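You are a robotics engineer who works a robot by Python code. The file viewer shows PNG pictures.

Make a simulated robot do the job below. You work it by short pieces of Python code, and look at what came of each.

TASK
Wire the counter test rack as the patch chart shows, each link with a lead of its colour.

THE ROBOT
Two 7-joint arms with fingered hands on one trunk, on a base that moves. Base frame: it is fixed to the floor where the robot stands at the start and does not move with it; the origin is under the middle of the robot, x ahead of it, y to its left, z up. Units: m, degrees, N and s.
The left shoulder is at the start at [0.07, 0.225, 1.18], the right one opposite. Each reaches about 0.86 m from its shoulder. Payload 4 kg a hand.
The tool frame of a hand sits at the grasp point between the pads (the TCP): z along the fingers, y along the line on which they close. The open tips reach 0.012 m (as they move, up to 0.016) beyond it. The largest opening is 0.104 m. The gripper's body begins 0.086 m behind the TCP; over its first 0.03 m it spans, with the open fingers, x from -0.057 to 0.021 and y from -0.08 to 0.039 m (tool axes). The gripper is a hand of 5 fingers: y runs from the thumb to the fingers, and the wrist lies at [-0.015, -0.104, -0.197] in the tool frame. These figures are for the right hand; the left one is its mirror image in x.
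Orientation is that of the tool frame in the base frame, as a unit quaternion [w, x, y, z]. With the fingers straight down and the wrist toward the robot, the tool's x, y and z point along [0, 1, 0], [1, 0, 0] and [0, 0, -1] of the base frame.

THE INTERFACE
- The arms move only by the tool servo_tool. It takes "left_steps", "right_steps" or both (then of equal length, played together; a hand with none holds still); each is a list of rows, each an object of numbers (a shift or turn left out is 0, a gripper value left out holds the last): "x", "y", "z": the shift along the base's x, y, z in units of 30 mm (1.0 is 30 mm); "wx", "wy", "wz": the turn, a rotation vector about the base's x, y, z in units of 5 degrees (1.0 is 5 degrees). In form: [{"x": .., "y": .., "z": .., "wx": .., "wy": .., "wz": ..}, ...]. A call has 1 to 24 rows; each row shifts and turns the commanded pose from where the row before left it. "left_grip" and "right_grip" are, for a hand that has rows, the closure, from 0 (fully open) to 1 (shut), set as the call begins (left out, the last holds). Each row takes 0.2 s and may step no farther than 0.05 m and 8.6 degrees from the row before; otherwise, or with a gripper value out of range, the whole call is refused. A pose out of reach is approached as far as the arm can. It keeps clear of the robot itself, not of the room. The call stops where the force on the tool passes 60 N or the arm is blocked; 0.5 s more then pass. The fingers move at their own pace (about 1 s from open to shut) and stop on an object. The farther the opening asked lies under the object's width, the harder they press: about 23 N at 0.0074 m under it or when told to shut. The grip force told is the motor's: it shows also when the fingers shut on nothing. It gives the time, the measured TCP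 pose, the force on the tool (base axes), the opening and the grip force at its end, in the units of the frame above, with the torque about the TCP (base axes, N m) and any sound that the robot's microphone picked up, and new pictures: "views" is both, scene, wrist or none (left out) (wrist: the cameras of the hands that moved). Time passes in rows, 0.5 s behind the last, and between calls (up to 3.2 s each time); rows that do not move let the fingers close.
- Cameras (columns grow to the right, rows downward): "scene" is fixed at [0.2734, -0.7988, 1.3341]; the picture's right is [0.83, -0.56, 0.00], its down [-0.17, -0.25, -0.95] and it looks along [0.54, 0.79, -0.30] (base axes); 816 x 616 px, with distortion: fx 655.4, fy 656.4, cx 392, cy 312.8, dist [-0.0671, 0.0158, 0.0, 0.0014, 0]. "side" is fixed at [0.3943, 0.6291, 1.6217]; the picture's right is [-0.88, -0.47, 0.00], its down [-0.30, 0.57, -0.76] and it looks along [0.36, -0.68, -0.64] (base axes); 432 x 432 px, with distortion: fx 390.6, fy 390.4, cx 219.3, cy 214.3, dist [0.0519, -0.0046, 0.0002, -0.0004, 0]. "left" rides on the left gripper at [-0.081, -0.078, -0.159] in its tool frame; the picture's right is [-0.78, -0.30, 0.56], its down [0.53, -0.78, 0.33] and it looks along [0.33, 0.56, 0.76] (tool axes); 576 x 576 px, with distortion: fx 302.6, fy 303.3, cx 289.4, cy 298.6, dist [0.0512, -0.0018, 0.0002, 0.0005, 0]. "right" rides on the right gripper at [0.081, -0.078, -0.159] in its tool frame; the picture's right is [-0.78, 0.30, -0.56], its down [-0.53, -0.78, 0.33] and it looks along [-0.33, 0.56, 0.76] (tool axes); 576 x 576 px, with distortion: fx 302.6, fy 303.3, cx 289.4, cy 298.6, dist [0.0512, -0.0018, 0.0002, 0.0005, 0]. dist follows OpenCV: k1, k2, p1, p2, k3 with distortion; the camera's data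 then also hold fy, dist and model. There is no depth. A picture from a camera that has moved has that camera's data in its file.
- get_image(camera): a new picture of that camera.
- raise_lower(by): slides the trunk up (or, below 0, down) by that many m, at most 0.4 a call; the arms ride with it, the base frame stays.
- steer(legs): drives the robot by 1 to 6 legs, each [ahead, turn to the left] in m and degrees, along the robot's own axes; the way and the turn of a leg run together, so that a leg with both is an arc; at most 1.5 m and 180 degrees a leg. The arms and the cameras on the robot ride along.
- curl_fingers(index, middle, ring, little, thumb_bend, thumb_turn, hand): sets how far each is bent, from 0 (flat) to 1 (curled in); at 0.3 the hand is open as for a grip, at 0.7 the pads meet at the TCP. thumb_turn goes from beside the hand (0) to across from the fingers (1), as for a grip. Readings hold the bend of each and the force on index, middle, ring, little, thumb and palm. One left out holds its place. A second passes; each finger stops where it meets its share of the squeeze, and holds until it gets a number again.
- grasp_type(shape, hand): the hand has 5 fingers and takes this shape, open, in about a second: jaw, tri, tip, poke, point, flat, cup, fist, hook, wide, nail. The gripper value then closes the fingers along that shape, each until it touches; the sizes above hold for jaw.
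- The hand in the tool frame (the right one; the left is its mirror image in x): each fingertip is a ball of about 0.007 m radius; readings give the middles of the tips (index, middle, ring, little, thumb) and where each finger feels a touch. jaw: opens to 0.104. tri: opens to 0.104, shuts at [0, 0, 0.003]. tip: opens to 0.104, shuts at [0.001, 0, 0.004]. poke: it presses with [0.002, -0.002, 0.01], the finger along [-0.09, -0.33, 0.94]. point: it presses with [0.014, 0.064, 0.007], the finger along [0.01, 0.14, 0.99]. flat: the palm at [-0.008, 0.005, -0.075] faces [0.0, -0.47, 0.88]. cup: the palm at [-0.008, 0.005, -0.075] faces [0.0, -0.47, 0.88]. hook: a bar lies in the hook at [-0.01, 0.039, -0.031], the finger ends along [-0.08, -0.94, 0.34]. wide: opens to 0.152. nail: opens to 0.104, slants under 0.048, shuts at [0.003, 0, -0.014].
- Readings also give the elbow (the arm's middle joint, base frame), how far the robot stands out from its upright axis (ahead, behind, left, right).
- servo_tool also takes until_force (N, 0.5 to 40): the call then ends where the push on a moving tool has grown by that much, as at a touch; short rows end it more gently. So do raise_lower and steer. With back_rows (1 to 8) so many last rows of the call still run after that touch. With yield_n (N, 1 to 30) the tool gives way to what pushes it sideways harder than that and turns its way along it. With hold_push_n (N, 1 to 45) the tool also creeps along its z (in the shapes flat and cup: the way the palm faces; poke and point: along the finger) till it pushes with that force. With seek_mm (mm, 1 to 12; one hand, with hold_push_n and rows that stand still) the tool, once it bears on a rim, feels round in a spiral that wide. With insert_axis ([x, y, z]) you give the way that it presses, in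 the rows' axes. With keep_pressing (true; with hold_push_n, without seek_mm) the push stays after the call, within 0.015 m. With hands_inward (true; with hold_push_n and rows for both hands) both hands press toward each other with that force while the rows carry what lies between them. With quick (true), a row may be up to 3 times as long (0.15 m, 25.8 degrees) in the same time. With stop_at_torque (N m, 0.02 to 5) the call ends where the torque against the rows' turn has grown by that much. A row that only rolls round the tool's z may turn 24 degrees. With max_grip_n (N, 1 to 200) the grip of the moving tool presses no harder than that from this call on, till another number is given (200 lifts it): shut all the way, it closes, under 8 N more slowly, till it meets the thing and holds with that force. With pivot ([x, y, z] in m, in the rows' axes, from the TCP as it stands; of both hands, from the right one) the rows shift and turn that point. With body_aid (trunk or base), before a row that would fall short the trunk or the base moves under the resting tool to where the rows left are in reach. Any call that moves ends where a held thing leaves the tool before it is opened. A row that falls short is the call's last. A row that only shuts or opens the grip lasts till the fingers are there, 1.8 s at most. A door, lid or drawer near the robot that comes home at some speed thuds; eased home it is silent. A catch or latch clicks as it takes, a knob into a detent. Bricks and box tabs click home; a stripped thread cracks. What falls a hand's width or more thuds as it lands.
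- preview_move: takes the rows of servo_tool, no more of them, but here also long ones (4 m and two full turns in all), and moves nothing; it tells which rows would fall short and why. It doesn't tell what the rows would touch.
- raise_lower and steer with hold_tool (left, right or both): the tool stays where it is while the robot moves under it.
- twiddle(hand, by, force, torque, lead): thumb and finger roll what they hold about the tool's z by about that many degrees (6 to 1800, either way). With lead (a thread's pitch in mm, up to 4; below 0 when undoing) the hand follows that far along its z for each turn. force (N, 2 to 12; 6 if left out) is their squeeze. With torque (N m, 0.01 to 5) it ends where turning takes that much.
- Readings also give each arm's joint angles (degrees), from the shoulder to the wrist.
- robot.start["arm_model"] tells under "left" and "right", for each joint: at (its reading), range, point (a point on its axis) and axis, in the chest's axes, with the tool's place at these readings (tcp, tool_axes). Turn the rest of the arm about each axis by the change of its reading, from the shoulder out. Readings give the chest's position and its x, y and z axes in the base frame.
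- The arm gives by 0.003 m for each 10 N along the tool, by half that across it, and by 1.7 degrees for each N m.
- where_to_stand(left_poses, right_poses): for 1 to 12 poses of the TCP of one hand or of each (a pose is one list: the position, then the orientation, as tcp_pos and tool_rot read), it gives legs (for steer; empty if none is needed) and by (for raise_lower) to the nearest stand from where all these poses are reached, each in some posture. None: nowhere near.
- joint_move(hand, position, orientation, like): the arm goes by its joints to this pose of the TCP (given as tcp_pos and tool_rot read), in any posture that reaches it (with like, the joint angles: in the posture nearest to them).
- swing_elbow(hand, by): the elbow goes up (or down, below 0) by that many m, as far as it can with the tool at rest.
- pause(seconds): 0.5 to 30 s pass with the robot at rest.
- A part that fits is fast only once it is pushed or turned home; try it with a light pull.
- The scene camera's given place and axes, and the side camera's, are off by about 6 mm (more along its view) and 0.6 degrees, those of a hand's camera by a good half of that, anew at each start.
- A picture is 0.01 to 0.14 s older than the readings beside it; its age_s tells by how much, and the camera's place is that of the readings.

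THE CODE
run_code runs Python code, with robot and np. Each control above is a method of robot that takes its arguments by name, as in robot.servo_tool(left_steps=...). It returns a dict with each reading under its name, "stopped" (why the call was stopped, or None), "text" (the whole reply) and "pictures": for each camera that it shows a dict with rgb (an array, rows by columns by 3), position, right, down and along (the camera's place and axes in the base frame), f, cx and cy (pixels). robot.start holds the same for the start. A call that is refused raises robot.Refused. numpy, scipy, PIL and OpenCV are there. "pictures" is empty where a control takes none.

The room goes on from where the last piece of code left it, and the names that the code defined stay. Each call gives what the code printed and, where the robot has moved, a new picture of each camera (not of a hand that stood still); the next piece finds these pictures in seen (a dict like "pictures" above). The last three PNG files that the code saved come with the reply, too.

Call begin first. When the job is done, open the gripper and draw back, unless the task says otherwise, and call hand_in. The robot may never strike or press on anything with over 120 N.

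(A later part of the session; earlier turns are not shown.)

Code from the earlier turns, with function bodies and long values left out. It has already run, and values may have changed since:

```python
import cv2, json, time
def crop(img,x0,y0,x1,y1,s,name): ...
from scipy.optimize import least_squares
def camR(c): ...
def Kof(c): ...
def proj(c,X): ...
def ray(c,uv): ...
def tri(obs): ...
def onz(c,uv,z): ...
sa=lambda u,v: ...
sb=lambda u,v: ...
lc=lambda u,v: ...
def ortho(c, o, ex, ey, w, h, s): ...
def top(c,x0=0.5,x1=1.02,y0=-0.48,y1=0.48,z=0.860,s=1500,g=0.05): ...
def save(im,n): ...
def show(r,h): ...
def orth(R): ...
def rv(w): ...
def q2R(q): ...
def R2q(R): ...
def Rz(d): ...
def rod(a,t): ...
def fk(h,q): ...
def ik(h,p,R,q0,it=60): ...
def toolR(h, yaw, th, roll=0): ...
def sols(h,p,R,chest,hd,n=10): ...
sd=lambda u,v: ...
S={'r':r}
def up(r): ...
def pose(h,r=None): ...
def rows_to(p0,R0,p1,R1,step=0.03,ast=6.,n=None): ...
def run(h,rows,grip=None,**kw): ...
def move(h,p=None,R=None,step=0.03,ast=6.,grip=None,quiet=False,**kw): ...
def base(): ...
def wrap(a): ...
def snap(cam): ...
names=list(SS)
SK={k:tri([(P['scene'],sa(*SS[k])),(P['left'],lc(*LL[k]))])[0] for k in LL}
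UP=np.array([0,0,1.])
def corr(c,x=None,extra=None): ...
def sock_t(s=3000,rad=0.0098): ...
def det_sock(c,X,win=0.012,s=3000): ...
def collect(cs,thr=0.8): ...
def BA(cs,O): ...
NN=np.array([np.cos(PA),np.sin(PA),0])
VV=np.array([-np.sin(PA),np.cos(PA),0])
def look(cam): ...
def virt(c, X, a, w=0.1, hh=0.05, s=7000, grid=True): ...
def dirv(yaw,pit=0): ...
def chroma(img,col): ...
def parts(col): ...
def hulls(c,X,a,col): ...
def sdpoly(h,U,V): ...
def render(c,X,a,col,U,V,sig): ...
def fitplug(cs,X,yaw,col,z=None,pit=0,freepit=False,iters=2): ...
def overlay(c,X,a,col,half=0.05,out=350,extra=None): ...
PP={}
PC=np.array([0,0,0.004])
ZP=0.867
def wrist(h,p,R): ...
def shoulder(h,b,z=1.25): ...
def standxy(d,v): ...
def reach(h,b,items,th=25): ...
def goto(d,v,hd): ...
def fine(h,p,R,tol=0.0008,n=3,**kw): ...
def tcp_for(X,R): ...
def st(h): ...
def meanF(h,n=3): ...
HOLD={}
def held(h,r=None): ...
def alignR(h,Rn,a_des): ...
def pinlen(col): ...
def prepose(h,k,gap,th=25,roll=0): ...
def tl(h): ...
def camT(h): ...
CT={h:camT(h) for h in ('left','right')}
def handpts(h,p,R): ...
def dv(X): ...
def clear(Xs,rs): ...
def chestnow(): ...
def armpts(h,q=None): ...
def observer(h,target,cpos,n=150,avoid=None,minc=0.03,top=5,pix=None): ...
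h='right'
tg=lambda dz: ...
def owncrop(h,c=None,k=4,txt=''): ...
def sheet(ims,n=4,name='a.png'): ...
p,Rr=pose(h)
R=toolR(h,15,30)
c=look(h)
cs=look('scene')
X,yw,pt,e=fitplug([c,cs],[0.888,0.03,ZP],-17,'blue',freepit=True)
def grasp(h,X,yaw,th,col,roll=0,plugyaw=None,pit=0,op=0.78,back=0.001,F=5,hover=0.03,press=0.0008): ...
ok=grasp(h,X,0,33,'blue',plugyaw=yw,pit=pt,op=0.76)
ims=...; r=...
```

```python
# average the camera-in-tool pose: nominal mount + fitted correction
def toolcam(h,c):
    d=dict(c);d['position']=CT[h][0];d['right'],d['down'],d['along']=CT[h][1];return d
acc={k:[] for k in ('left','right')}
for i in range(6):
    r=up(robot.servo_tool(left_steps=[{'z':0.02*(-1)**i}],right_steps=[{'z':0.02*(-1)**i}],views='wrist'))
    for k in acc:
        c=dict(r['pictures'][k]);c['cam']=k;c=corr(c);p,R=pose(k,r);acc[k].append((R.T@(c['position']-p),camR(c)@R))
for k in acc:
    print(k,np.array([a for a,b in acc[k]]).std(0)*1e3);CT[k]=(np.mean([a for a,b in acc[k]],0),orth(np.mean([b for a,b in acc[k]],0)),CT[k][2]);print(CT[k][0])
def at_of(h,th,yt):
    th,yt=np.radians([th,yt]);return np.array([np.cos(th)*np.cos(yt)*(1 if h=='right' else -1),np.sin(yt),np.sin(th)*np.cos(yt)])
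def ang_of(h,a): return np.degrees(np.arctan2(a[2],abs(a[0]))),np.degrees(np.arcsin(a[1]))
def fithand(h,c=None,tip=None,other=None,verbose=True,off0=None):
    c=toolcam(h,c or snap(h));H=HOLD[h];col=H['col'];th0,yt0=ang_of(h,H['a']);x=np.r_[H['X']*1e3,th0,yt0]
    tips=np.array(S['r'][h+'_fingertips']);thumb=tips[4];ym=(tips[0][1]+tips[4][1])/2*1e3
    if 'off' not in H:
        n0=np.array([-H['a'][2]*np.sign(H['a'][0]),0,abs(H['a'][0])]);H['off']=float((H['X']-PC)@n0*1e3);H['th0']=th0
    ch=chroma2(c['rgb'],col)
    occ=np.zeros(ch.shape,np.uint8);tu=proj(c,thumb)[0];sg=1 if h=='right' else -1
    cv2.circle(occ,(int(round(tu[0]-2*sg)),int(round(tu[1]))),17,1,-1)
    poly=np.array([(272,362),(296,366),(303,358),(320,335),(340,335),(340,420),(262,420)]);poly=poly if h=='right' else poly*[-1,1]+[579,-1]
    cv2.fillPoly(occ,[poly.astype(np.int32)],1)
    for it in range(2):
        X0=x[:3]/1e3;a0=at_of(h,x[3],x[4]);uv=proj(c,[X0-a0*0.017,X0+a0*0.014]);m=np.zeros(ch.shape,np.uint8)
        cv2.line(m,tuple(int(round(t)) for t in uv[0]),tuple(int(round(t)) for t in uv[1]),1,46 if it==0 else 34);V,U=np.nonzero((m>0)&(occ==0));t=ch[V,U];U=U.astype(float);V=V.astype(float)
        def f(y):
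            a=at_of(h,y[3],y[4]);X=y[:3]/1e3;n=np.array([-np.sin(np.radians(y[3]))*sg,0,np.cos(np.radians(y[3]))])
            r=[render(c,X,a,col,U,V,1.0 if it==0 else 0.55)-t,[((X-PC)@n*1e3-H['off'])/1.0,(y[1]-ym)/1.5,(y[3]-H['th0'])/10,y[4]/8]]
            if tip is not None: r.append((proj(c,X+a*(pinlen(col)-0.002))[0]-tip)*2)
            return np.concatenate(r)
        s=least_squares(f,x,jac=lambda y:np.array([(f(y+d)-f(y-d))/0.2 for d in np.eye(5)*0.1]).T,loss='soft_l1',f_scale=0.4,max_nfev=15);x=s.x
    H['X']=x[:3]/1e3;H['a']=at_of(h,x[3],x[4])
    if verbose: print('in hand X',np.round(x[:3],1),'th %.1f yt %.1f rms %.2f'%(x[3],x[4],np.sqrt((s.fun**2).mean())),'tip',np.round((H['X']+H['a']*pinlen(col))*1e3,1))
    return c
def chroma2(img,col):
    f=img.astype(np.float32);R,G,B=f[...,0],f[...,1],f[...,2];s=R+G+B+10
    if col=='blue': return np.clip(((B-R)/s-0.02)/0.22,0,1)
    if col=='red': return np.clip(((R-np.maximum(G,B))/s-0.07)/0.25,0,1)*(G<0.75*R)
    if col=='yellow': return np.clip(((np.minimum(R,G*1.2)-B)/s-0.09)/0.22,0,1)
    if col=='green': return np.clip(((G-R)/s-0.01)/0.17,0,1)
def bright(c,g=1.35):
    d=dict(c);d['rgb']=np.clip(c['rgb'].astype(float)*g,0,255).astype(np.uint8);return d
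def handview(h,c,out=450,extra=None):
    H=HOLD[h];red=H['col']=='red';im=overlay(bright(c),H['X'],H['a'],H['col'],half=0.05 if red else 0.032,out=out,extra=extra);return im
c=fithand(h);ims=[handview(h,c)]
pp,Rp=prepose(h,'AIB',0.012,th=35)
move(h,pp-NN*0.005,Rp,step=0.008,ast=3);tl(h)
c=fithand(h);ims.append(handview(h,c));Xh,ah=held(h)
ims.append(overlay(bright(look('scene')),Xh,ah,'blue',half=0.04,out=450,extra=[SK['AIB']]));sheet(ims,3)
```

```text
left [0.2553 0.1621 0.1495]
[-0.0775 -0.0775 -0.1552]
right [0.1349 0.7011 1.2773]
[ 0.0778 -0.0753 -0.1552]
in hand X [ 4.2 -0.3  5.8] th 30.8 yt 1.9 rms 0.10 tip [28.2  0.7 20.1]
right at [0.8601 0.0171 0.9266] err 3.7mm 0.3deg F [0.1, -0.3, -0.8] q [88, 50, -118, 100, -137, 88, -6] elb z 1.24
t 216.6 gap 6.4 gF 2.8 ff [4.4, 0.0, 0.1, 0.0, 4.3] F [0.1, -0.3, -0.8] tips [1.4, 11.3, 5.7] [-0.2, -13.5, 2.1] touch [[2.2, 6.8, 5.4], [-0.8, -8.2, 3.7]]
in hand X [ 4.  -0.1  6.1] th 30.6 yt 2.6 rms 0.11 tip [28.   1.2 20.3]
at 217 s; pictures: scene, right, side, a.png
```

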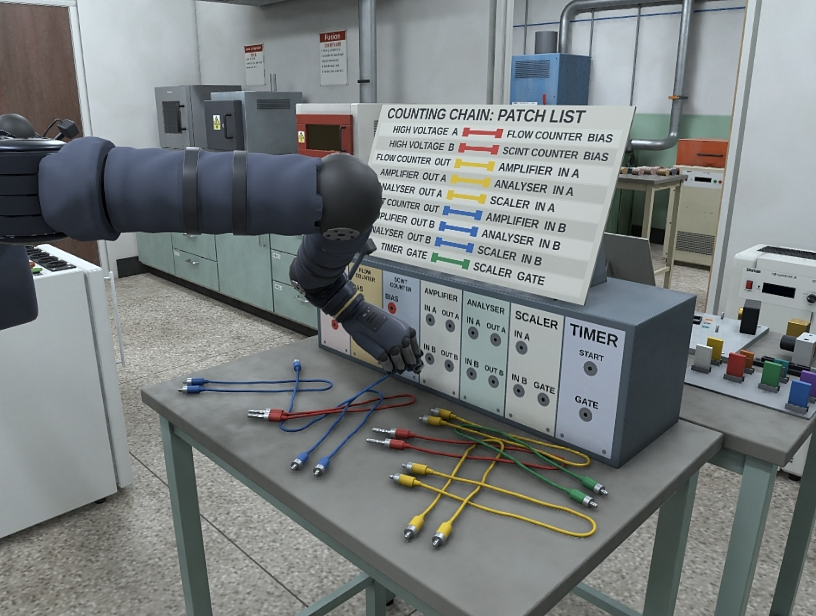

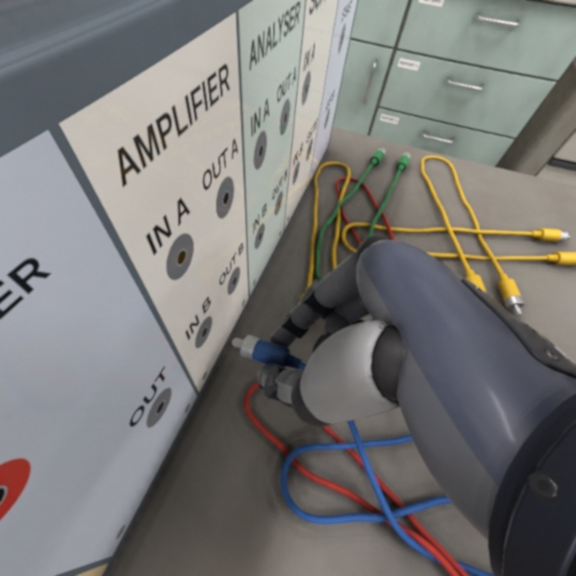

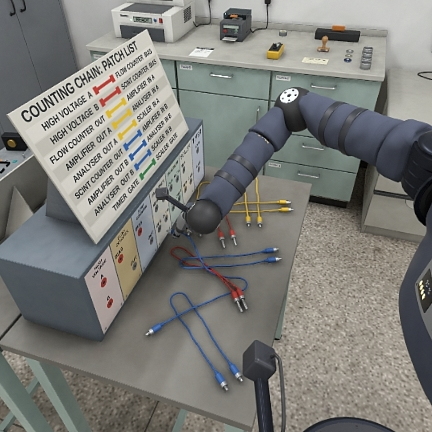

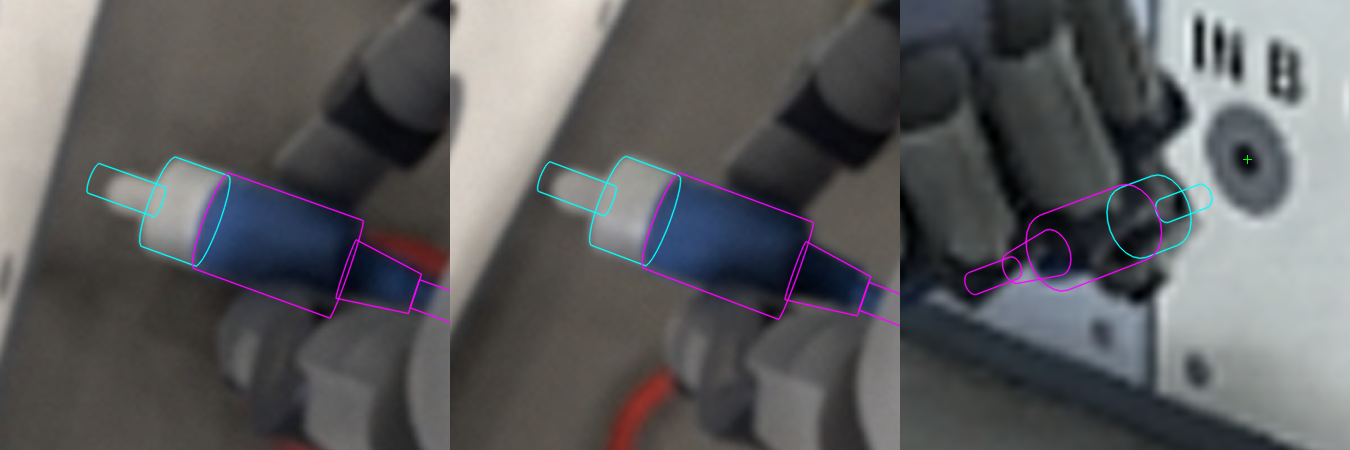

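```python
AV=armpts('right');t0=time.time();res=[]
for cp in [(0.72,0.36,0.97),(0.76,0.40,0.95),(0.70,0.42,0.98),(0.74,0.46,0.95),(0.72,0.32,1.02),(0.66,0.36,1.0)]:
    print(cp);o=observer('left',SK['AIB']-NN*0.02,np.array(cp),avoid=AV,minc=0.02,top=2,pix=[(288,110),(430,130),(490,280),(470,430),(150,130),(380,260),(400,500)]);res.append(o)
print(time.time()-t0,S['r']['left_joint angles'])
```

```text
(0.72, 0.36, 0.97)
251 [0.6979 0.1715 0.9796] [ 62.  16. -91.  77. 145. -36. 116.] clear 0.053 (490, 280)
259 [0.709  0.1737 1.0055] [ 54.  14. -76.  76. 133. -45. 137.] clear 0.049 (490, 280)
(0.76, 0.4, 0.95)
253 [0.7243 0.2147 0.9274] [ 54.   7. -67.  58. 109. -69. 145.] clear 0.032 (470, 430)
262 [0.7248 0.2133 0.9521] [ 66.   6. -86.  51. 138. -70. 147.] clear 0.061 (470, 430)
(0.7, 0.42, 0.98)
226 [0.6689 0.2339 0.9572] [ 34.  17. -51.  83.  98. -60. 118.] clear 0.034 (490, 280)
228 [0.6689 0.2339 0.9572] [ 32.  15. -47.  83.  95. -63. 119.] clear 0.034 (490, 280)
(0.74, 0.46, 0.95)
240 [0.7041 0.2746 0.9286] [ 52.  15. -64.  64. 110. -73. 143.] clear 0.032 (470, 430)
258 [0.7399 0.2734 0.9861] [ 42.  16. -56.  67. 127. -54. 112.] clear 0.046 (380, 260)
(0.72, 0.32, 1.02)
232 [0.6798 0.1345 1.0113] [ 40.   9. -62.  79. 112. -45.  96.] clear 0.028 (430, 130)
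244 [0.737  0.1408 0.9593] [ 29.  -1. -46.  75.  72. -42.  97.] clear 0.025 (380, 260)
(0.66, 0.36, 1.0)
242 [0.6315 0.1723 0.9911] [ 21.  11. -45.  89.  99. -53.  89.] clear 0.043 (430, 130)
270 [0.6315 0.1723 0.9911] [ 11.  -5. -24.  89.  80. -72.  89.] clear 0.043 (430, 130)
12.31766676902771 [102.8, 75.6, -94.0, 142.4, 61.3, -74.3, 97.8]
at 217 s; pictures: none, as the robot has not moved
```

```python
def jmove(h,p,R,like,check=True,avoid=None):
    ch,hd=chestnow();q,ok=ik(h,Rz(-hd)@(np.array(p)-ch),Rz(-hd)@R,like);q0=np.array(S['r'][h+'_joint angles'])
    cl=9;ca=9
    for t in np.linspace(0,1,15):
        A,rr=armpts(h,q0+(q-q0)*t);cl=min(cl,clear(A,rr).min())
        if avoid is not None: ca=min(ca,(np.linalg.norm(A[:,None]-avoid[0][None],axis=2)-rr[:,None]-avoid[1][None]).min())
    print('jmove ik',ok,np.round(q),'clear %.3f other %.3f'%(cl,ca))
    if not ok or cl<0.04 or ca<0.04: print('not moving');return None
    r=up(robot.joint_move(hand=h,position=[float(t) for t in p],orientation=R2q(R),like=[float(t) for t in q]));print(h,r[h+'_tcp_pos'],r[h+'_joint angles']);return r
_,pO,RO,qO,_,_=res[1][1]
r=jmove('left',pO+[-0.08,0.22,0.06],RO,qO,avoid=AV)
if r is not None:
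    move('left',pO,RO,step=0.02,until_force=8)
    tl(h);c=fithand(h);cl=look('left');Xh,ah=held(h)
    sheet([handview(h,c),overlay(bright(cl),Xh,ah,'blue',half=0.04,out=450,extra=[SK['AIB']])],2)
```

```text
jmove ik True [ 70.  37. -83.  68. 142. -85. 144.] clear 0.141 other 0.292
left [0.6442, 0.4342, 1.0123] [67.9, 36.6, -80.0, 67.3, 140.1, -86.3, 144.3]
left at [0.7251 0.2118 0.9514] err 1.7mm 0.2deg F [0.3, -0.4, 0.7] q [65, 6, -84, 51, 136, -70, 148] elb z 1.12
t 229.6 gap 6.4 gF 3.2 ff [4.2, 0.0, 0.1, 0.0, 4.4] F [0.0, -0.3, -0.9] tips [1.4, 11.3, 5.7] [-0.2, -13.5, 2.1] touch [[1.6, 6.4, 4.4], [-1.4, -8.0, 3.5]]
in hand X [ 4.  -0.1  6.1] th 29.5 yt 1.8 rms 0.11 tip [28.4  0.8 19.9]
at 230 s; pictures: scene, left, side, a.png
```

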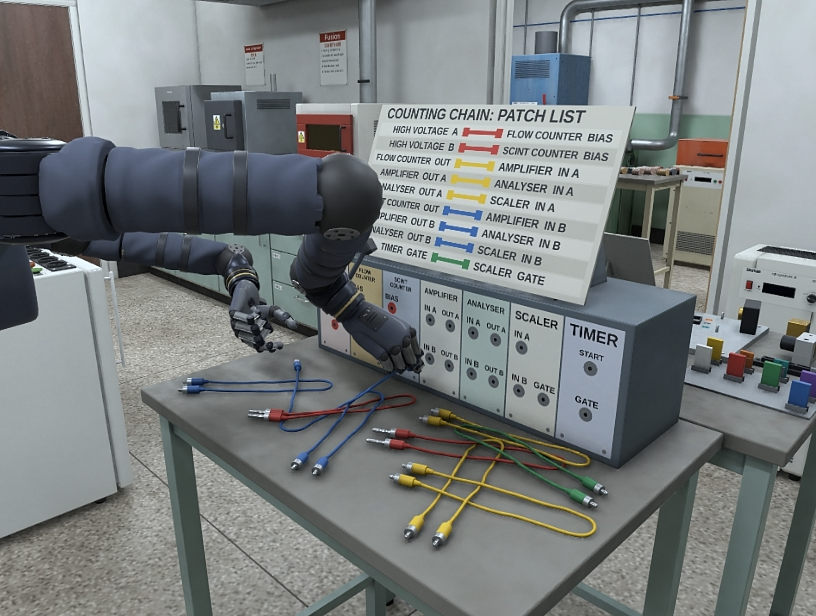

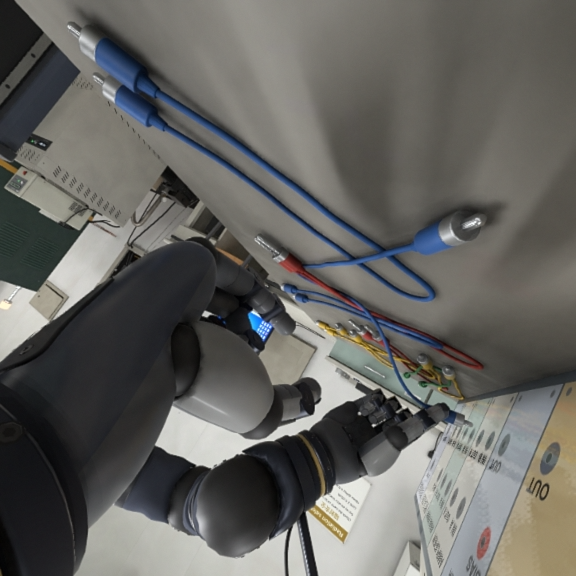

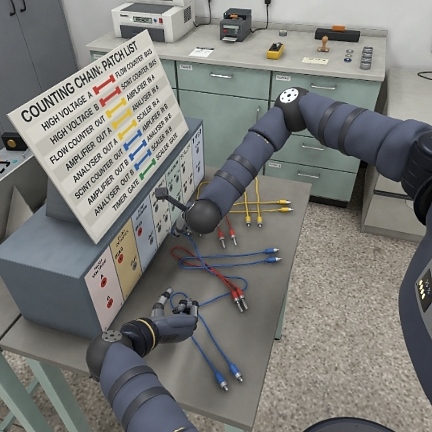

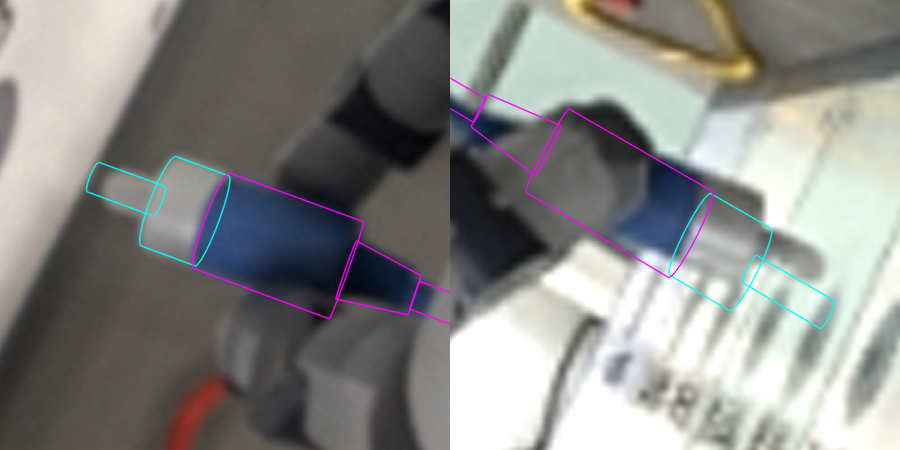

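```python
def gridview(c,O,ex,ey,w0,w1,hh,s=9000,g=1.3,model=None):
    # plane through O; ex to the right from w0 to w1, ey up, +-hh
    im=ortho(bright(c,g),O+ex*w0+ey*hh,ex,-ey,w1-w0,2*hh,s);H,W=im.shape[:2]
    px=lambda u,v:(int(round((u-w0)*s)),int(round((hh-v)*s)))
    for k in range(int(np.ceil(w0*200)),int(w1*200)+1):
        for j in range(-int(hh*200),int(hh*200)+1): cv2.drawMarker(im,px(k/200,j/200),(0,255,0) if j else (255,0,0),0,3 if j else 7,1)
        if k%2==0: cv2.putText(im,str(k*5),(px(k/200,0)[0]-12,H-4),0,0.42,(255,120,0),1)
    for j in range(-int(hh*100),int(hh*100)+1): cv2.putText(im,str(j*10),(2,px(0,j/100)[1]+4),0,0.42,(255,120,0),1)
    if model is not None:
        X,a,col=model
        for hl,v,_ in hulls(c,X,a,col)[:]:
            d=ray(c,hl.astype(float));n=np.cross(ex,ey);t=((O-c['position'])@n)/(d@n);Y=c['position']+d*t[:,None]-O
            cv2.polylines(im,[np.round(np.c_[(Y@ex-w0)*s,(hh-Y@ey)*s]*16).astype(np.int32)],True,(0,255,255) if v==0 else (255,0,255),1,cv2.LINE_AA,4)
    return im
def sockviews(h,k,obs=None,model=True,w0=-0.065,w1=0.01,hh=0.02):
    c=look(h);H=HOLD.get(h);p,R=pose(h);c['position']=p+R@CT[h][0];c['right'],c['down'],c['along']=CT[h][1]@R.T
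    m=(*held(h),H['col']) if (H and model) else None
    if H and H['col']=='red': w0-=0.02
    ims=[gridview(c,SK[k],NN,VV,w0,w1,hh,model=m)]
    if obs: ims.append(gridview(look(obs),SK[k],NN,UP,w0,w1,hh,model=m,g=1.0))
    if m is not None:
        t=m[0]+m[1]*pinlen(m[2])-SK[k];print('model tip n,v,z mm',np.round(np.array([t@NN,t@VV,t[2]])*1e3,1),'yaw %.1f pitch %.1f'%(np.degrees(np.arcsin(m[1]@VV)),np.degrees(np.arcsin(m[1][2]))))
    return ims
def fithand2(h,th,sig=1.5):
    H=HOLD[h];H['th0']=th;H['sig']=sig;return fithand(h)
import inspect
HOLD[h]['th0']=41.
def fithand(h,c=None,tip=None,verbose=True):
    c=toolcam(h,c or snap(h));H=HOLD[h];col=H['col'];th0,yt0=ang_of(h,H['a']);x=np.r_[H['X']*1e3,th0,yt0]
    tips=np.array(S['r'][h+'_fingertips']);thumb=tips[4];sg=1 if h=='right' else -1
    if 'off' not in H:
        n0=np.array([-H['a'][2]*sg,0,abs(H['a'][0])]);H['off']=float((H['X']-PC)@n0*1e3);H['th0']=th0
    ch=chroma2(c['rgb'],col)
    occ=np.zeros(ch.shape,np.uint8);tu=proj(c,thumb)[0]
    cv2.circle(occ,(int(round(tu[0]-2*sg)),int(round(tu[1]))),17,1,-1)
    poly=np.array([(272,362),(296,366),(303,358),(320,335),(340,335),(340,420),(262,420)]);poly=poly if h=='right' else poly*[-1,1]+[579,-1]
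    cv2.fillPoly(occ,[poly.astype(np.int32)],1)
    for it in range(2):
        X0=x[:3]/1e3;a0=at_of(h,x[3],x[4]);uv=proj(c,[X0-a0*0.017,X0+a0*0.014]);m=np.zeros(ch.shape,np.uint8)
        cv2.line(m,tuple(int(round(t)) for t in uv[0]),tuple(int(round(t)) for t in uv[1]),1,46 if it==0 else 34);V,U=np.nonzero((m>0)&(occ==0));t=ch[V,U];U=U.astype(float);V=V.astype(float)
        def mk(y,z):
            a=at_of(h,H['th0'],z);n=np.array([-np.sin(np.radians(H['th0']))*sg,0,np.cos(np.radians(H['th0']))]);a0=at_of(h,H['th0'],0)
            return PC+(n*H['off']+a0*y[0]+np.array([0,y[1],0]))/1e3,a
        def f(y):
            X,a=mk(y,y[2]);r=[render(c,X,a,col,U,V,1.0 if it==0 else 0.55)-t,[y[2]/8]]
            if tip is not None: r.append((proj(c,X+a*(pinlen(col)-0.002))[0]-tip)*2)
            return np.concatenate(r)
        y0=np.array([(X0-PC)@at_of(h,H['th0'],0)*1e3,x[1],x[4]])
        s=least_squares(f,y0,jac=lambda y:np.array([(f(y+d)-f(y-d))/0.2 for d in np.eye(3)*0.1]).T,loss='soft_l1',f_scale=0.4,max_nfev=15)
        X,a=mk(s.x,s.x[2]);x=np.r_[X*1e3,H['th0'],s.x[2]]
    H['X']=X;H['a']=a
    if verbose: print('in hand: ahead %.1f y %.1f yt %.1f (th %.1f off %.1f) rms %.2f'%(*s.x,H['th0'],H['off'],np.sqrt((s.fun**2).mean())))
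    return c
c=fithand(h)
pp,Rp=prepose(h,'AIB',0.006,th=40);move(h,pp,Rp,step=0.006,ast=3);print(fine(h,pp,Rp)*1e3);tl(h)
c=fithand(h);sheet(sockviews(h,'AIB','left'),2)
```

```text
in hand: ahead 3.8 y -0.2 yt 6.9 (th 41.0 off -0.8) rms 0.12
right at [0.8676 0.0219 0.9285] err 1.8mm 0.4deg F [0.4, 0.2, 0.0] q [86, 52, -120, 104, -151, 85, 2] elb z 1.24
[-0.8447 -0.4894  0.5084]
t 233.2 gap 6.4 gF 3.1 ff [4.2, 0.1, 0.1, 0.0, 4.2] F [0.1, 0.3, 0.4] tips [1.4, 11.3, 5.7] [-0.2, -13.5, 2.1] touch [[2.2, 6.3, 4.5], [-1.0, -7.2, 3.2]]
in hand: ahead 4.1 y 0.1 yt 7.3 (th 41.0 off -0.8) rms 0.10
model tip n,v,z mm [-6.6 -0.8  0.5] yaw -0.6 pitch -0.1
at 233 s; pictures: scene, right, side, a.png
```

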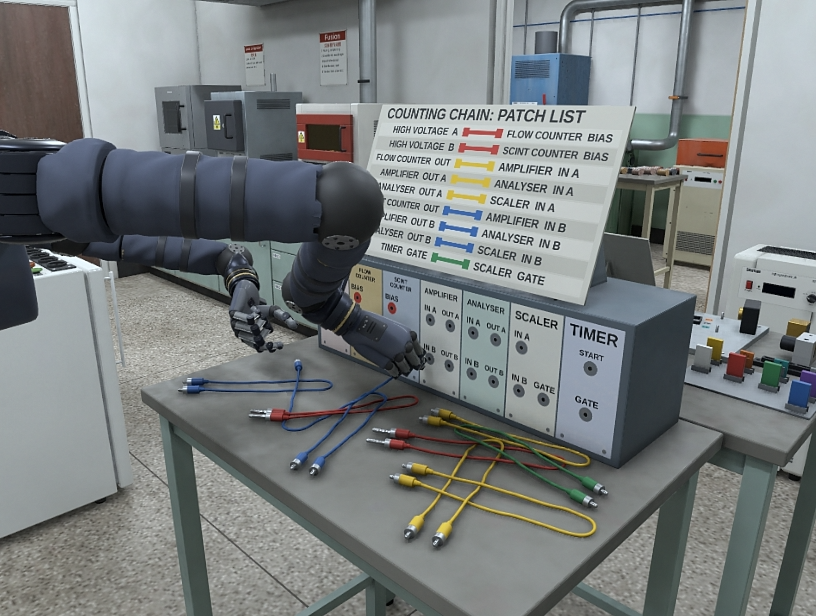

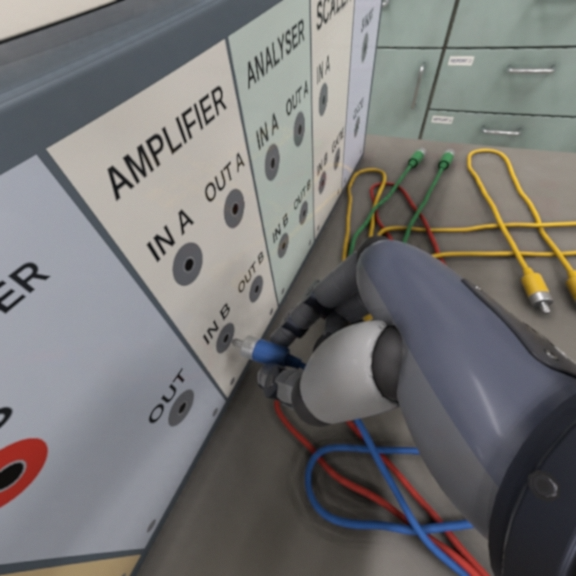

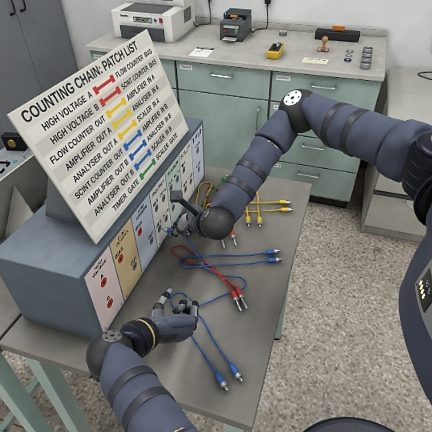

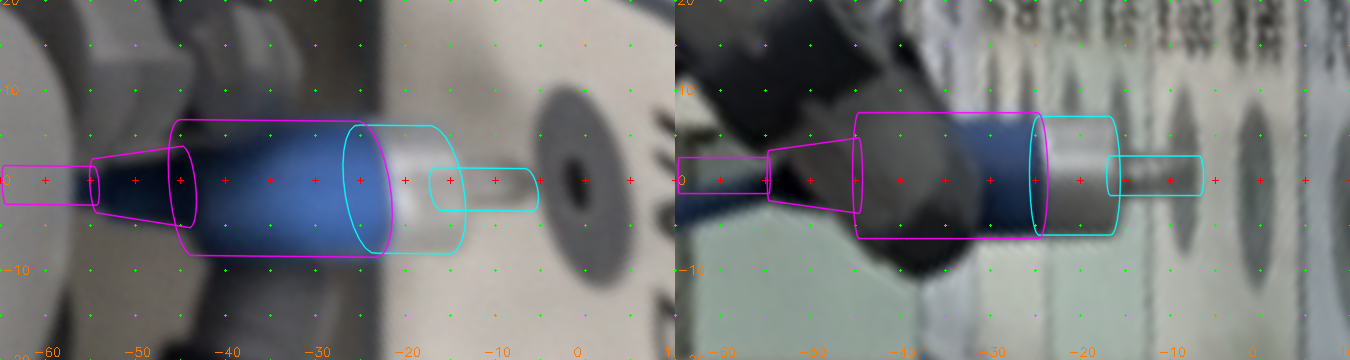

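```python
DONE={}
def refine(c,verbose=False,thr=0.82):
    O=[]
    for k in names:
        if k in DONE: continue
        d=det_sock(c,SK[k],win=0.008)
        if d and d[1]>thr: O.append((k,d[0]))
    if len(O)<2: 
        if verbose: print('refine: only',len(O))
        return c
    Xs=np.array([SK[k] for k,_ in O]);U=np.array([u for _,u in O]);z=np.zeros(6)
    f=lambda e:np.r_[((proj(corr(c,z,e),Xs)-U)/0.2).ravel(),e/np.array([.001]*3+[.002]*3)]
    s=least_squares(f,z,x_scale=1e-3,loss='soft_l1')
    if verbose: print('refine',c['cam'],[k for k,_ in O],np.round(s.x[:3]*1e3,1),np.round(np.degrees(s.x[3:]),2),'before',np.round(np.abs(proj(c,Xs)-U).max(),2),'after',np.round(np.abs(s.fun[:-6]).max()*0.2,2))
    d=corr(c,z,s.x);d['e']=s.x;return d
def sockviews(h,k,obs=None,model=True,w0=-0.065,w1=0.01,hh=0.02,verbose=False):
    c=look(h);H=HOLD.get(h);p,R=pose(h);c['position']=p+R@CT[h][0];c['right'],c['down'],c['along']=CT[h][1]@R.T
    c=refine(c,verbose);R=camR(c).T@CT[h][1];p=c['position']-R@CT[h][0];S['vis']=(p,R)
    m=(p+R@H['X'],R@H['a'],H['col']) if (H and model) else None
    if H and H['col']=='red': w0-=0.02
    ims=[gridview(c,SK[k],NN,VV,w0,w1,hh,model=m,g=1.2)]
    if obs: ims.append(gridview(refine(look(obs),verbose),SK[k],NN,UP,w0,w1,hh,model=m,g=1.0))
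    if m is not None:
        t=m[0]+m[1]*pinlen(m[2])-SK[k];S['tiperr']=np.array([t@NN,t@VV,t[2]]);print('model tip n,v,z mm',np.round(S['tiperr']*1e3,1),'yaw %.1f pitch %.1f'%(np.degrees(np.arcsin(m[1]@VV)),np.degrees(np.arcsin(m[1][2]))))
    return ims
sheet(sockviews(h,'AIB','left',verbose=True),2)
```

```text
refine right ['SO', 'AIA', 'AOA', 'AIB', 'AOB', 'NIA', 'NOA', 'NIB', 'NOB', 'CIA', 'CIB', 'CG', 'TS', 'TG'] [ 1.1  0.2 -0. ] [0.09 0.16 0.04] before 1.69 after 0.27
refine left ['FO', 'SB', 'SO', 'AIA', 'AOA', 'AIB', 'AOB', 'NIA', 'NOA', 'CIA'] [0.3 0.5 0.6] [-0.06 -0.04  0.03] before 2.39 after 0.39
model tip n,v,z mm [-5.9 -0.5  0.1] yaw -0.5 pitch -0.2
at 233 s; pictures: a.png
```

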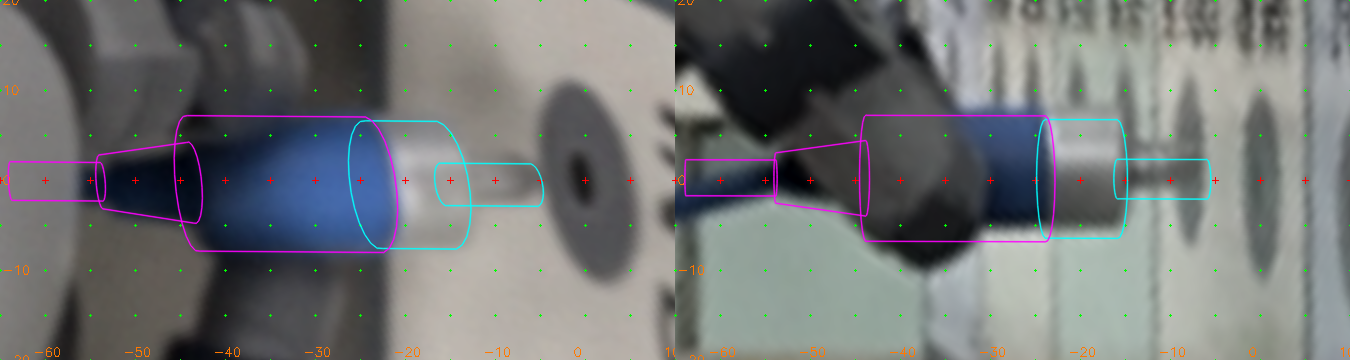

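```python
def drow(v): return dict(x=float(v[0]/0.03),y=float(v[1]/0.03),z=float(v[2]/0.03))
def fr(h,k):
    r=S['r'];F=np.array(r.get(h+'_mean force',r[h+'_force']));X,a=held(h);t=X+a*pinlen(HOLD[h]['col'])-SK[k]
    print('tip n,v,z',np.round(np.array([t@NN,t@VV,t[2]])*1e3,1),'F n,v,z',np.round([F@NN,F@VV,F[2]],1),'gF',r[h+'_finger_force'],'gap',r[h+'_finger_gap']);return t@NN,F@NN
r=run(h,[drow(-UP*0.0015),drow(NN*0.002),{},{}],grip=1.0,max_grip_n=14);fr(h,'AIB')
for i in range(10):
    r=run(h,[drow(NN*0.0015),{},{},{}]);n,F=fr(h,'AIB')
    if F<-5 or r['stopped']: break
tl(h);c=fithand(h);sheet(sockviews(h,'AIB','left'),2)
```

```text
tip n,v,z [-4.7 -0.9 -1. ] F n,v,z [-0.6 -0.3 -0.5] gF 6.2 gap 0.0055
tip n,v,z [-3.  -1.9 -0.4] F n,v,z [-0.3  0.3 -0.2] gF 6.7 gap 0.0055
tip n,v,z [-0.7 -0.1 -1. ] F n,v,z [-0.1 -0.  -0.5] gF 6.4 gap 0.0048
tip n,v,z [ 0.1  0.7 -1.2] F n,v,z [ 0.1  0.1 -0.2] gF 6.8 gap 0.0048
tip n,v,z [ 2.2 -2.3 -0.5] F n,v,z [-1.1 -0.1 -0.2] gF 6.2 gap 0.0049
tip n,v,z [ 4.2 -2.3 -0.2] F n,v,z [-2.2 -1.2 -0.2] gF 13.9 gap 0.0057
tip n,v,z [ 3.2 -4.7 -1.1] F n,v,z [-4.6 -2.7 -1. ] gF 14.1 gap 0.0056
tip n,v,z [ 5.4 -4.4  0.4] F n,v,z [-6.4 -2.1 -0.8] gF 13.5 gap 0.005
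t 242.3 gap 5.0 gF 13.5 ff [14.9, 0.0, 0.1, 0.0, 13.7] F [-5.94, -3.23, -0.77] tips [3.0, 11.0, 4.8] [0.0, -12.0, 2.7] touch [[3.1, 7.1, 4.5], [-0.6, -6.5, 3.0]]
in hand: ahead 4.1 y 0.8 yt 1.3 (th 41.0 off -0.8) rms 0.14
model tip n,v,z mm [ 4.2 -0.9 -1.1] yaw 5.3 pitch -0.4
at 243 s; pictures: scene, right, side, a.png
```

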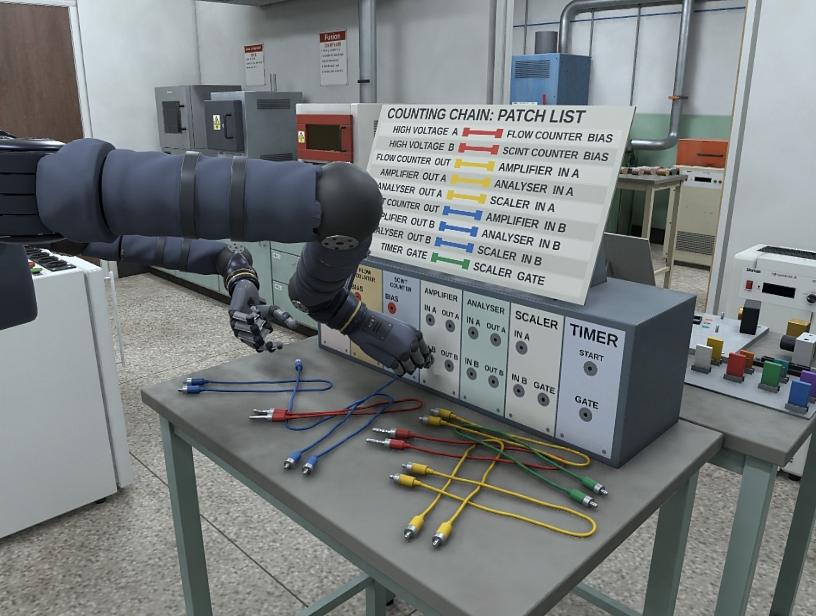

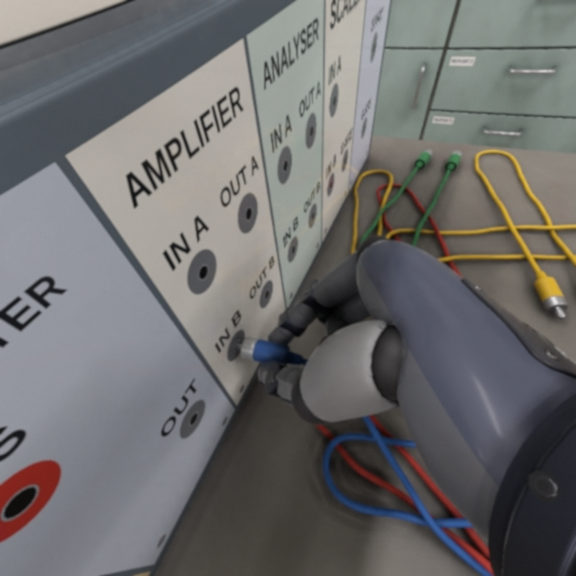

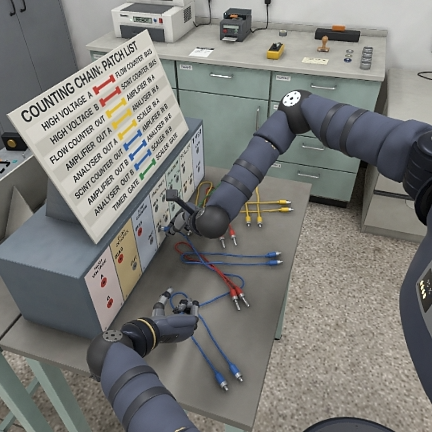

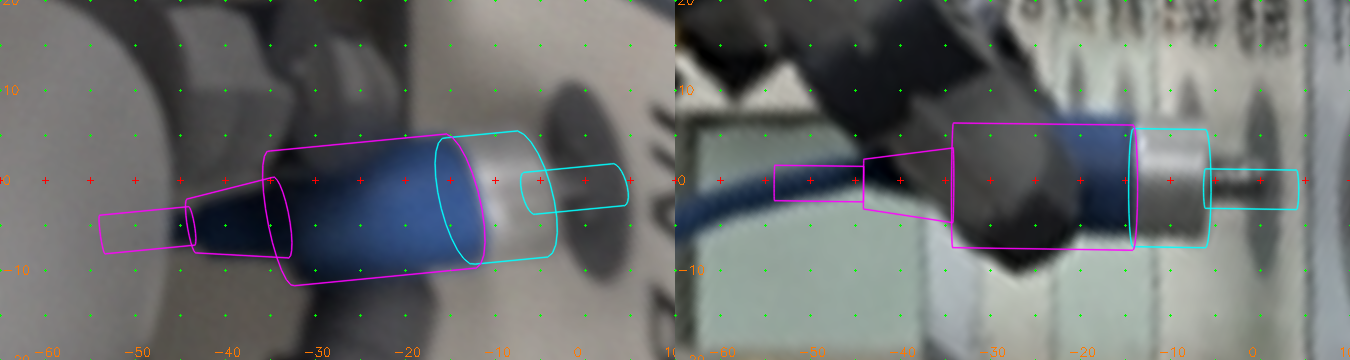

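```python
r=run(h,[drow(VV*0.0015-NN*0.0003),drow(VV*0.0015-NN*0.0003),{},{},{}]);fr(h,'AIB')
c=fithand(h);ims=sockviews(h,'AIB','left')
for i in range(6):
    r=run(h,[drow(NN*0.0015),{},{},{}]);n,F=fr(h,'AIB')
    if F<-9 or r['stopped']: break
tl(h);c=fithand(h);sheet(ims+sockviews(h,'AIB','left'),2)
```

```text
tip n,v,z [ 3.4  1.7 -0.7] F n,v,z [-6.  -1.7 -1. ] gF 13.9 gap 0.0049
in hand: ahead 4.9 y 1.1 yt 7.8 (th 41.0 off -0.8) rms 0.13
model tip n,v,z mm [ 4.9 -1.6 -1.3] yaw -1.1 pitch -0.4
tip n,v,z [ 4.8 -1.3 -1.2] F n,v,z [-8.1 -1.8 -0.7] gF 14.0 gap 0.0049
tip n,v,z [ 4.5 -1.7 -1.1] F n,v,z [-8.8 -2.4 -0.4] gF 14.0 gap 0.0049
tip n,v,z [ 6.5 -1.8 -2.1] F n,v,z [-10.7  -2.3  -0.9] gF 13.5 gap 0.0049
t 246.7 gap 4.9 gF 13.5 ff [16.0, 0.1, 0.0, 0.1, 13.4] F [-10.1, -4.09, -0.93] tips [3.0, 11.0, 4.8] [1.4, -12.2, 2.5] touch [[2.9, 6.8, 5.0], [0.9, -6.5, 2.3]]
in hand: ahead 4.1 y 1.1 yt 9.5 (th 41.0 off -0.8) rms 0.14
model tip n,v,z mm [ 5.8 -1.9 -1.8] yaw -2.9 pitch -0.5
at 247 s; pictures: scene, right, side, a.png
```

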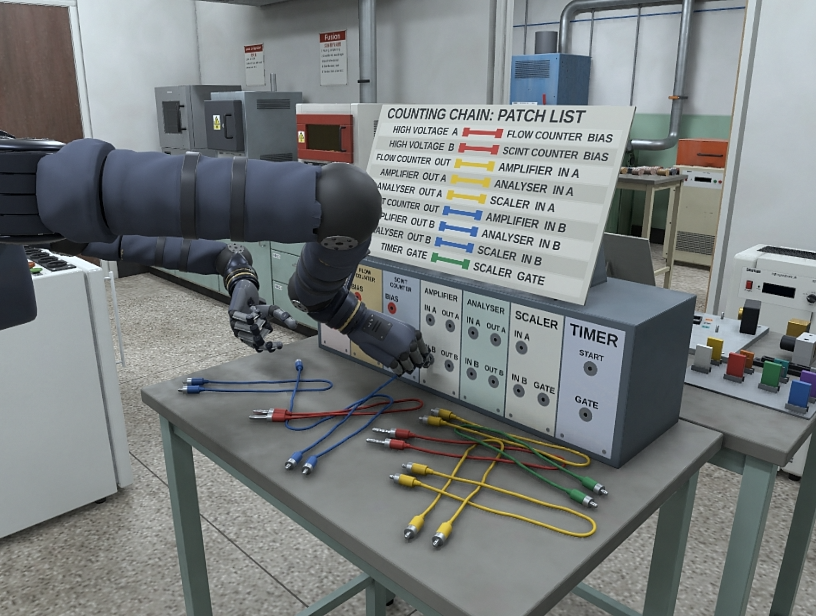

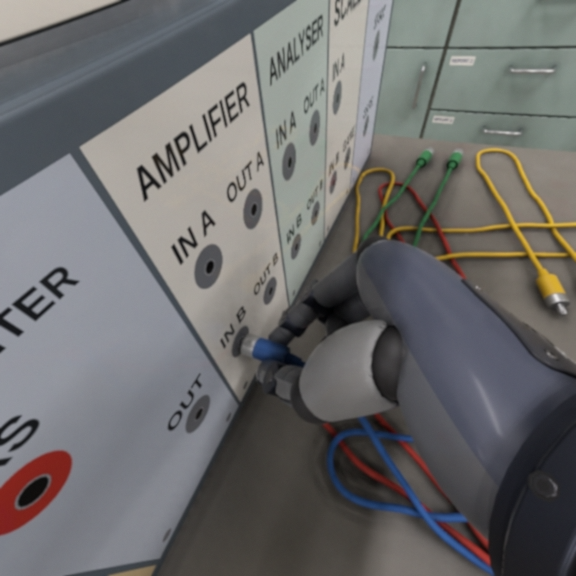

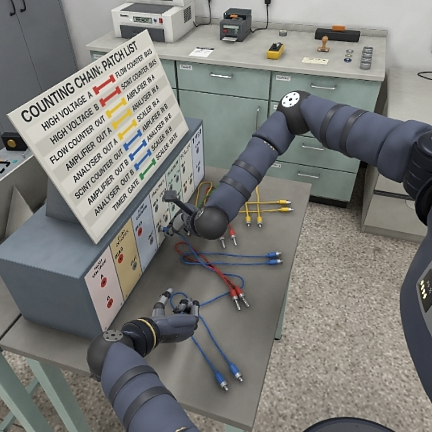

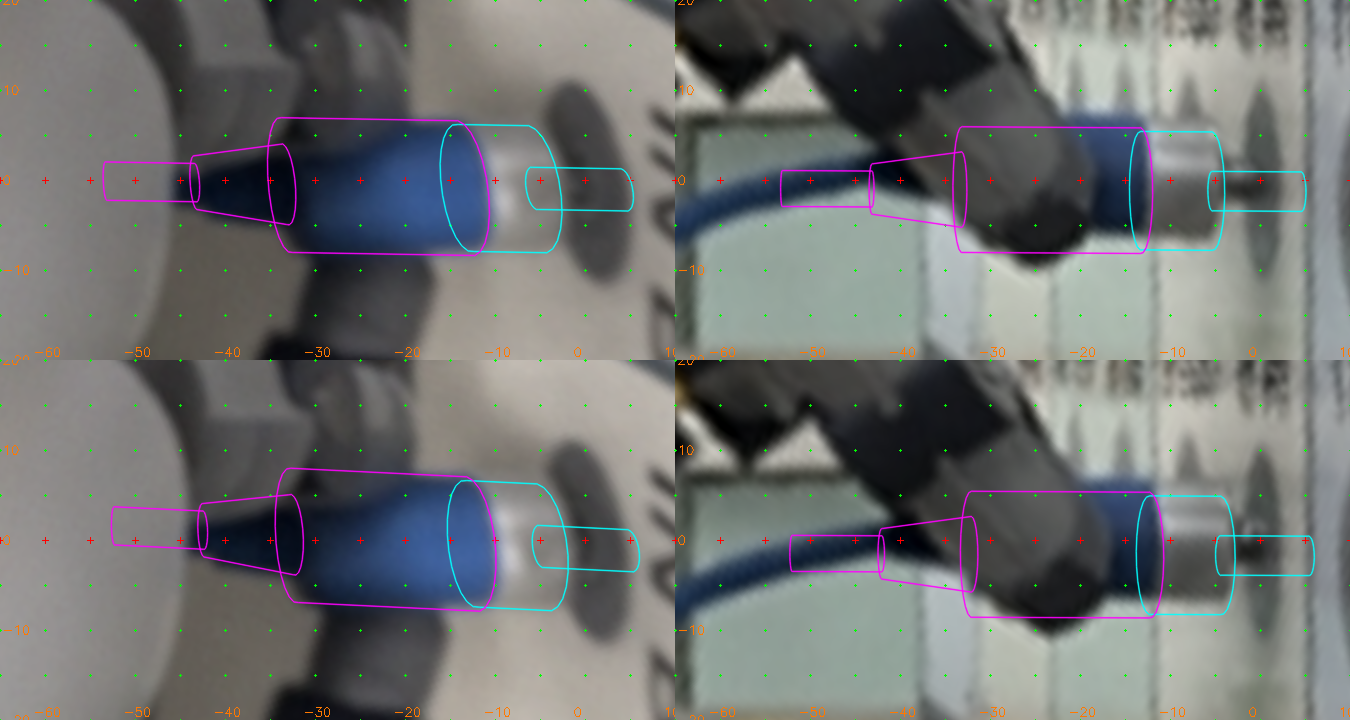

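```python
r=run(h,[drow(-VV*0.001),{},{},{}],grip=1.0,max_grip_n=200);fr(h,'AIB')
for i in range(6):
    r=run(h,[drow(NN*0.0015),{},{},{}]);n,F=fr(h,'AIB')
    if F<-17 or r['stopped']: break
tl(h);print(r['text'][-300:]);c=fithand(h);sheet(sockviews(h,'AIB','left'),2)
```

```text
tip n,v,z [ 5.7 -1.2 -0.1] F n,v,z [-8.9 -1.7 -0.4] gF 23.0 gap 0.0047
tip n,v,z [ 6.4 -2.3  0.7] F n,v,z [-11.4  -1.8  -0.6] gF 22.8 gap 0.0048
   >> heard: snap
tip n,v,z [ 9.6 -3.1 -1.5] F n,v,z [-9.7 -1.7 -0.9] gF 22.9 gap 0.0048
tip n,v,z [10.  -3.1 -1.2] F n,v,z [-9.2 -1.7 -0.9] gF 22.6 gap 0.0048
tip n,v,z [11.  -3.4 -0.7] F n,v,z [-9.6 -2.3 -1.1] gF 22.8 gap 0.0048
tip n,v,z [11.4 -3.5 -1. ] F n,v,z [-11.7  -2.1  -0.2] gF 23.4 gap 0.0047
tip n,v,z [11.9 -3.2 -0.4] F n,v,z [-14.1  -2.2  -0. ] gF 22.9 gap 0.0047
t 253.9 gap 4.7 gF 22.9 ff [25.2, 0.0, 0.1, 0.0, 23.6] F [-13.46, -4.6, -0.02] tips [0.6, 10.8, 3.6] [-2.6, -12.5, 3.6] touch [[1.4, 7.0, 5.7], [-2.1, -6.8, 3.0]]
turn about the tool's z of: [360.0, -30.0]
trunk travel left (down, up): [-0.756, 0.184]
robot x, y, heading: [0.1818, 0.1616, 22.6]
stands out: [0.643, 0.27, 0.309, 0.547]
chest position: [0.1828, 0.1608, 1.2604]
chest axes: [[0.9248, 0.3806, 0.0022], [-0.3806, 0.9248, 0.0], [-0.002, -0.0008, 1.0]]
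in hand: ahead 1.2 y 0.1 yt 7.7 (th 41.0 off -0.8) rms 0.14
model tip n,v,z mm [ 9.5 -1.6 -1.3] yaw -1.1 pitch -0.6
at 254 s; pictures: scene, right, side, a.png
```

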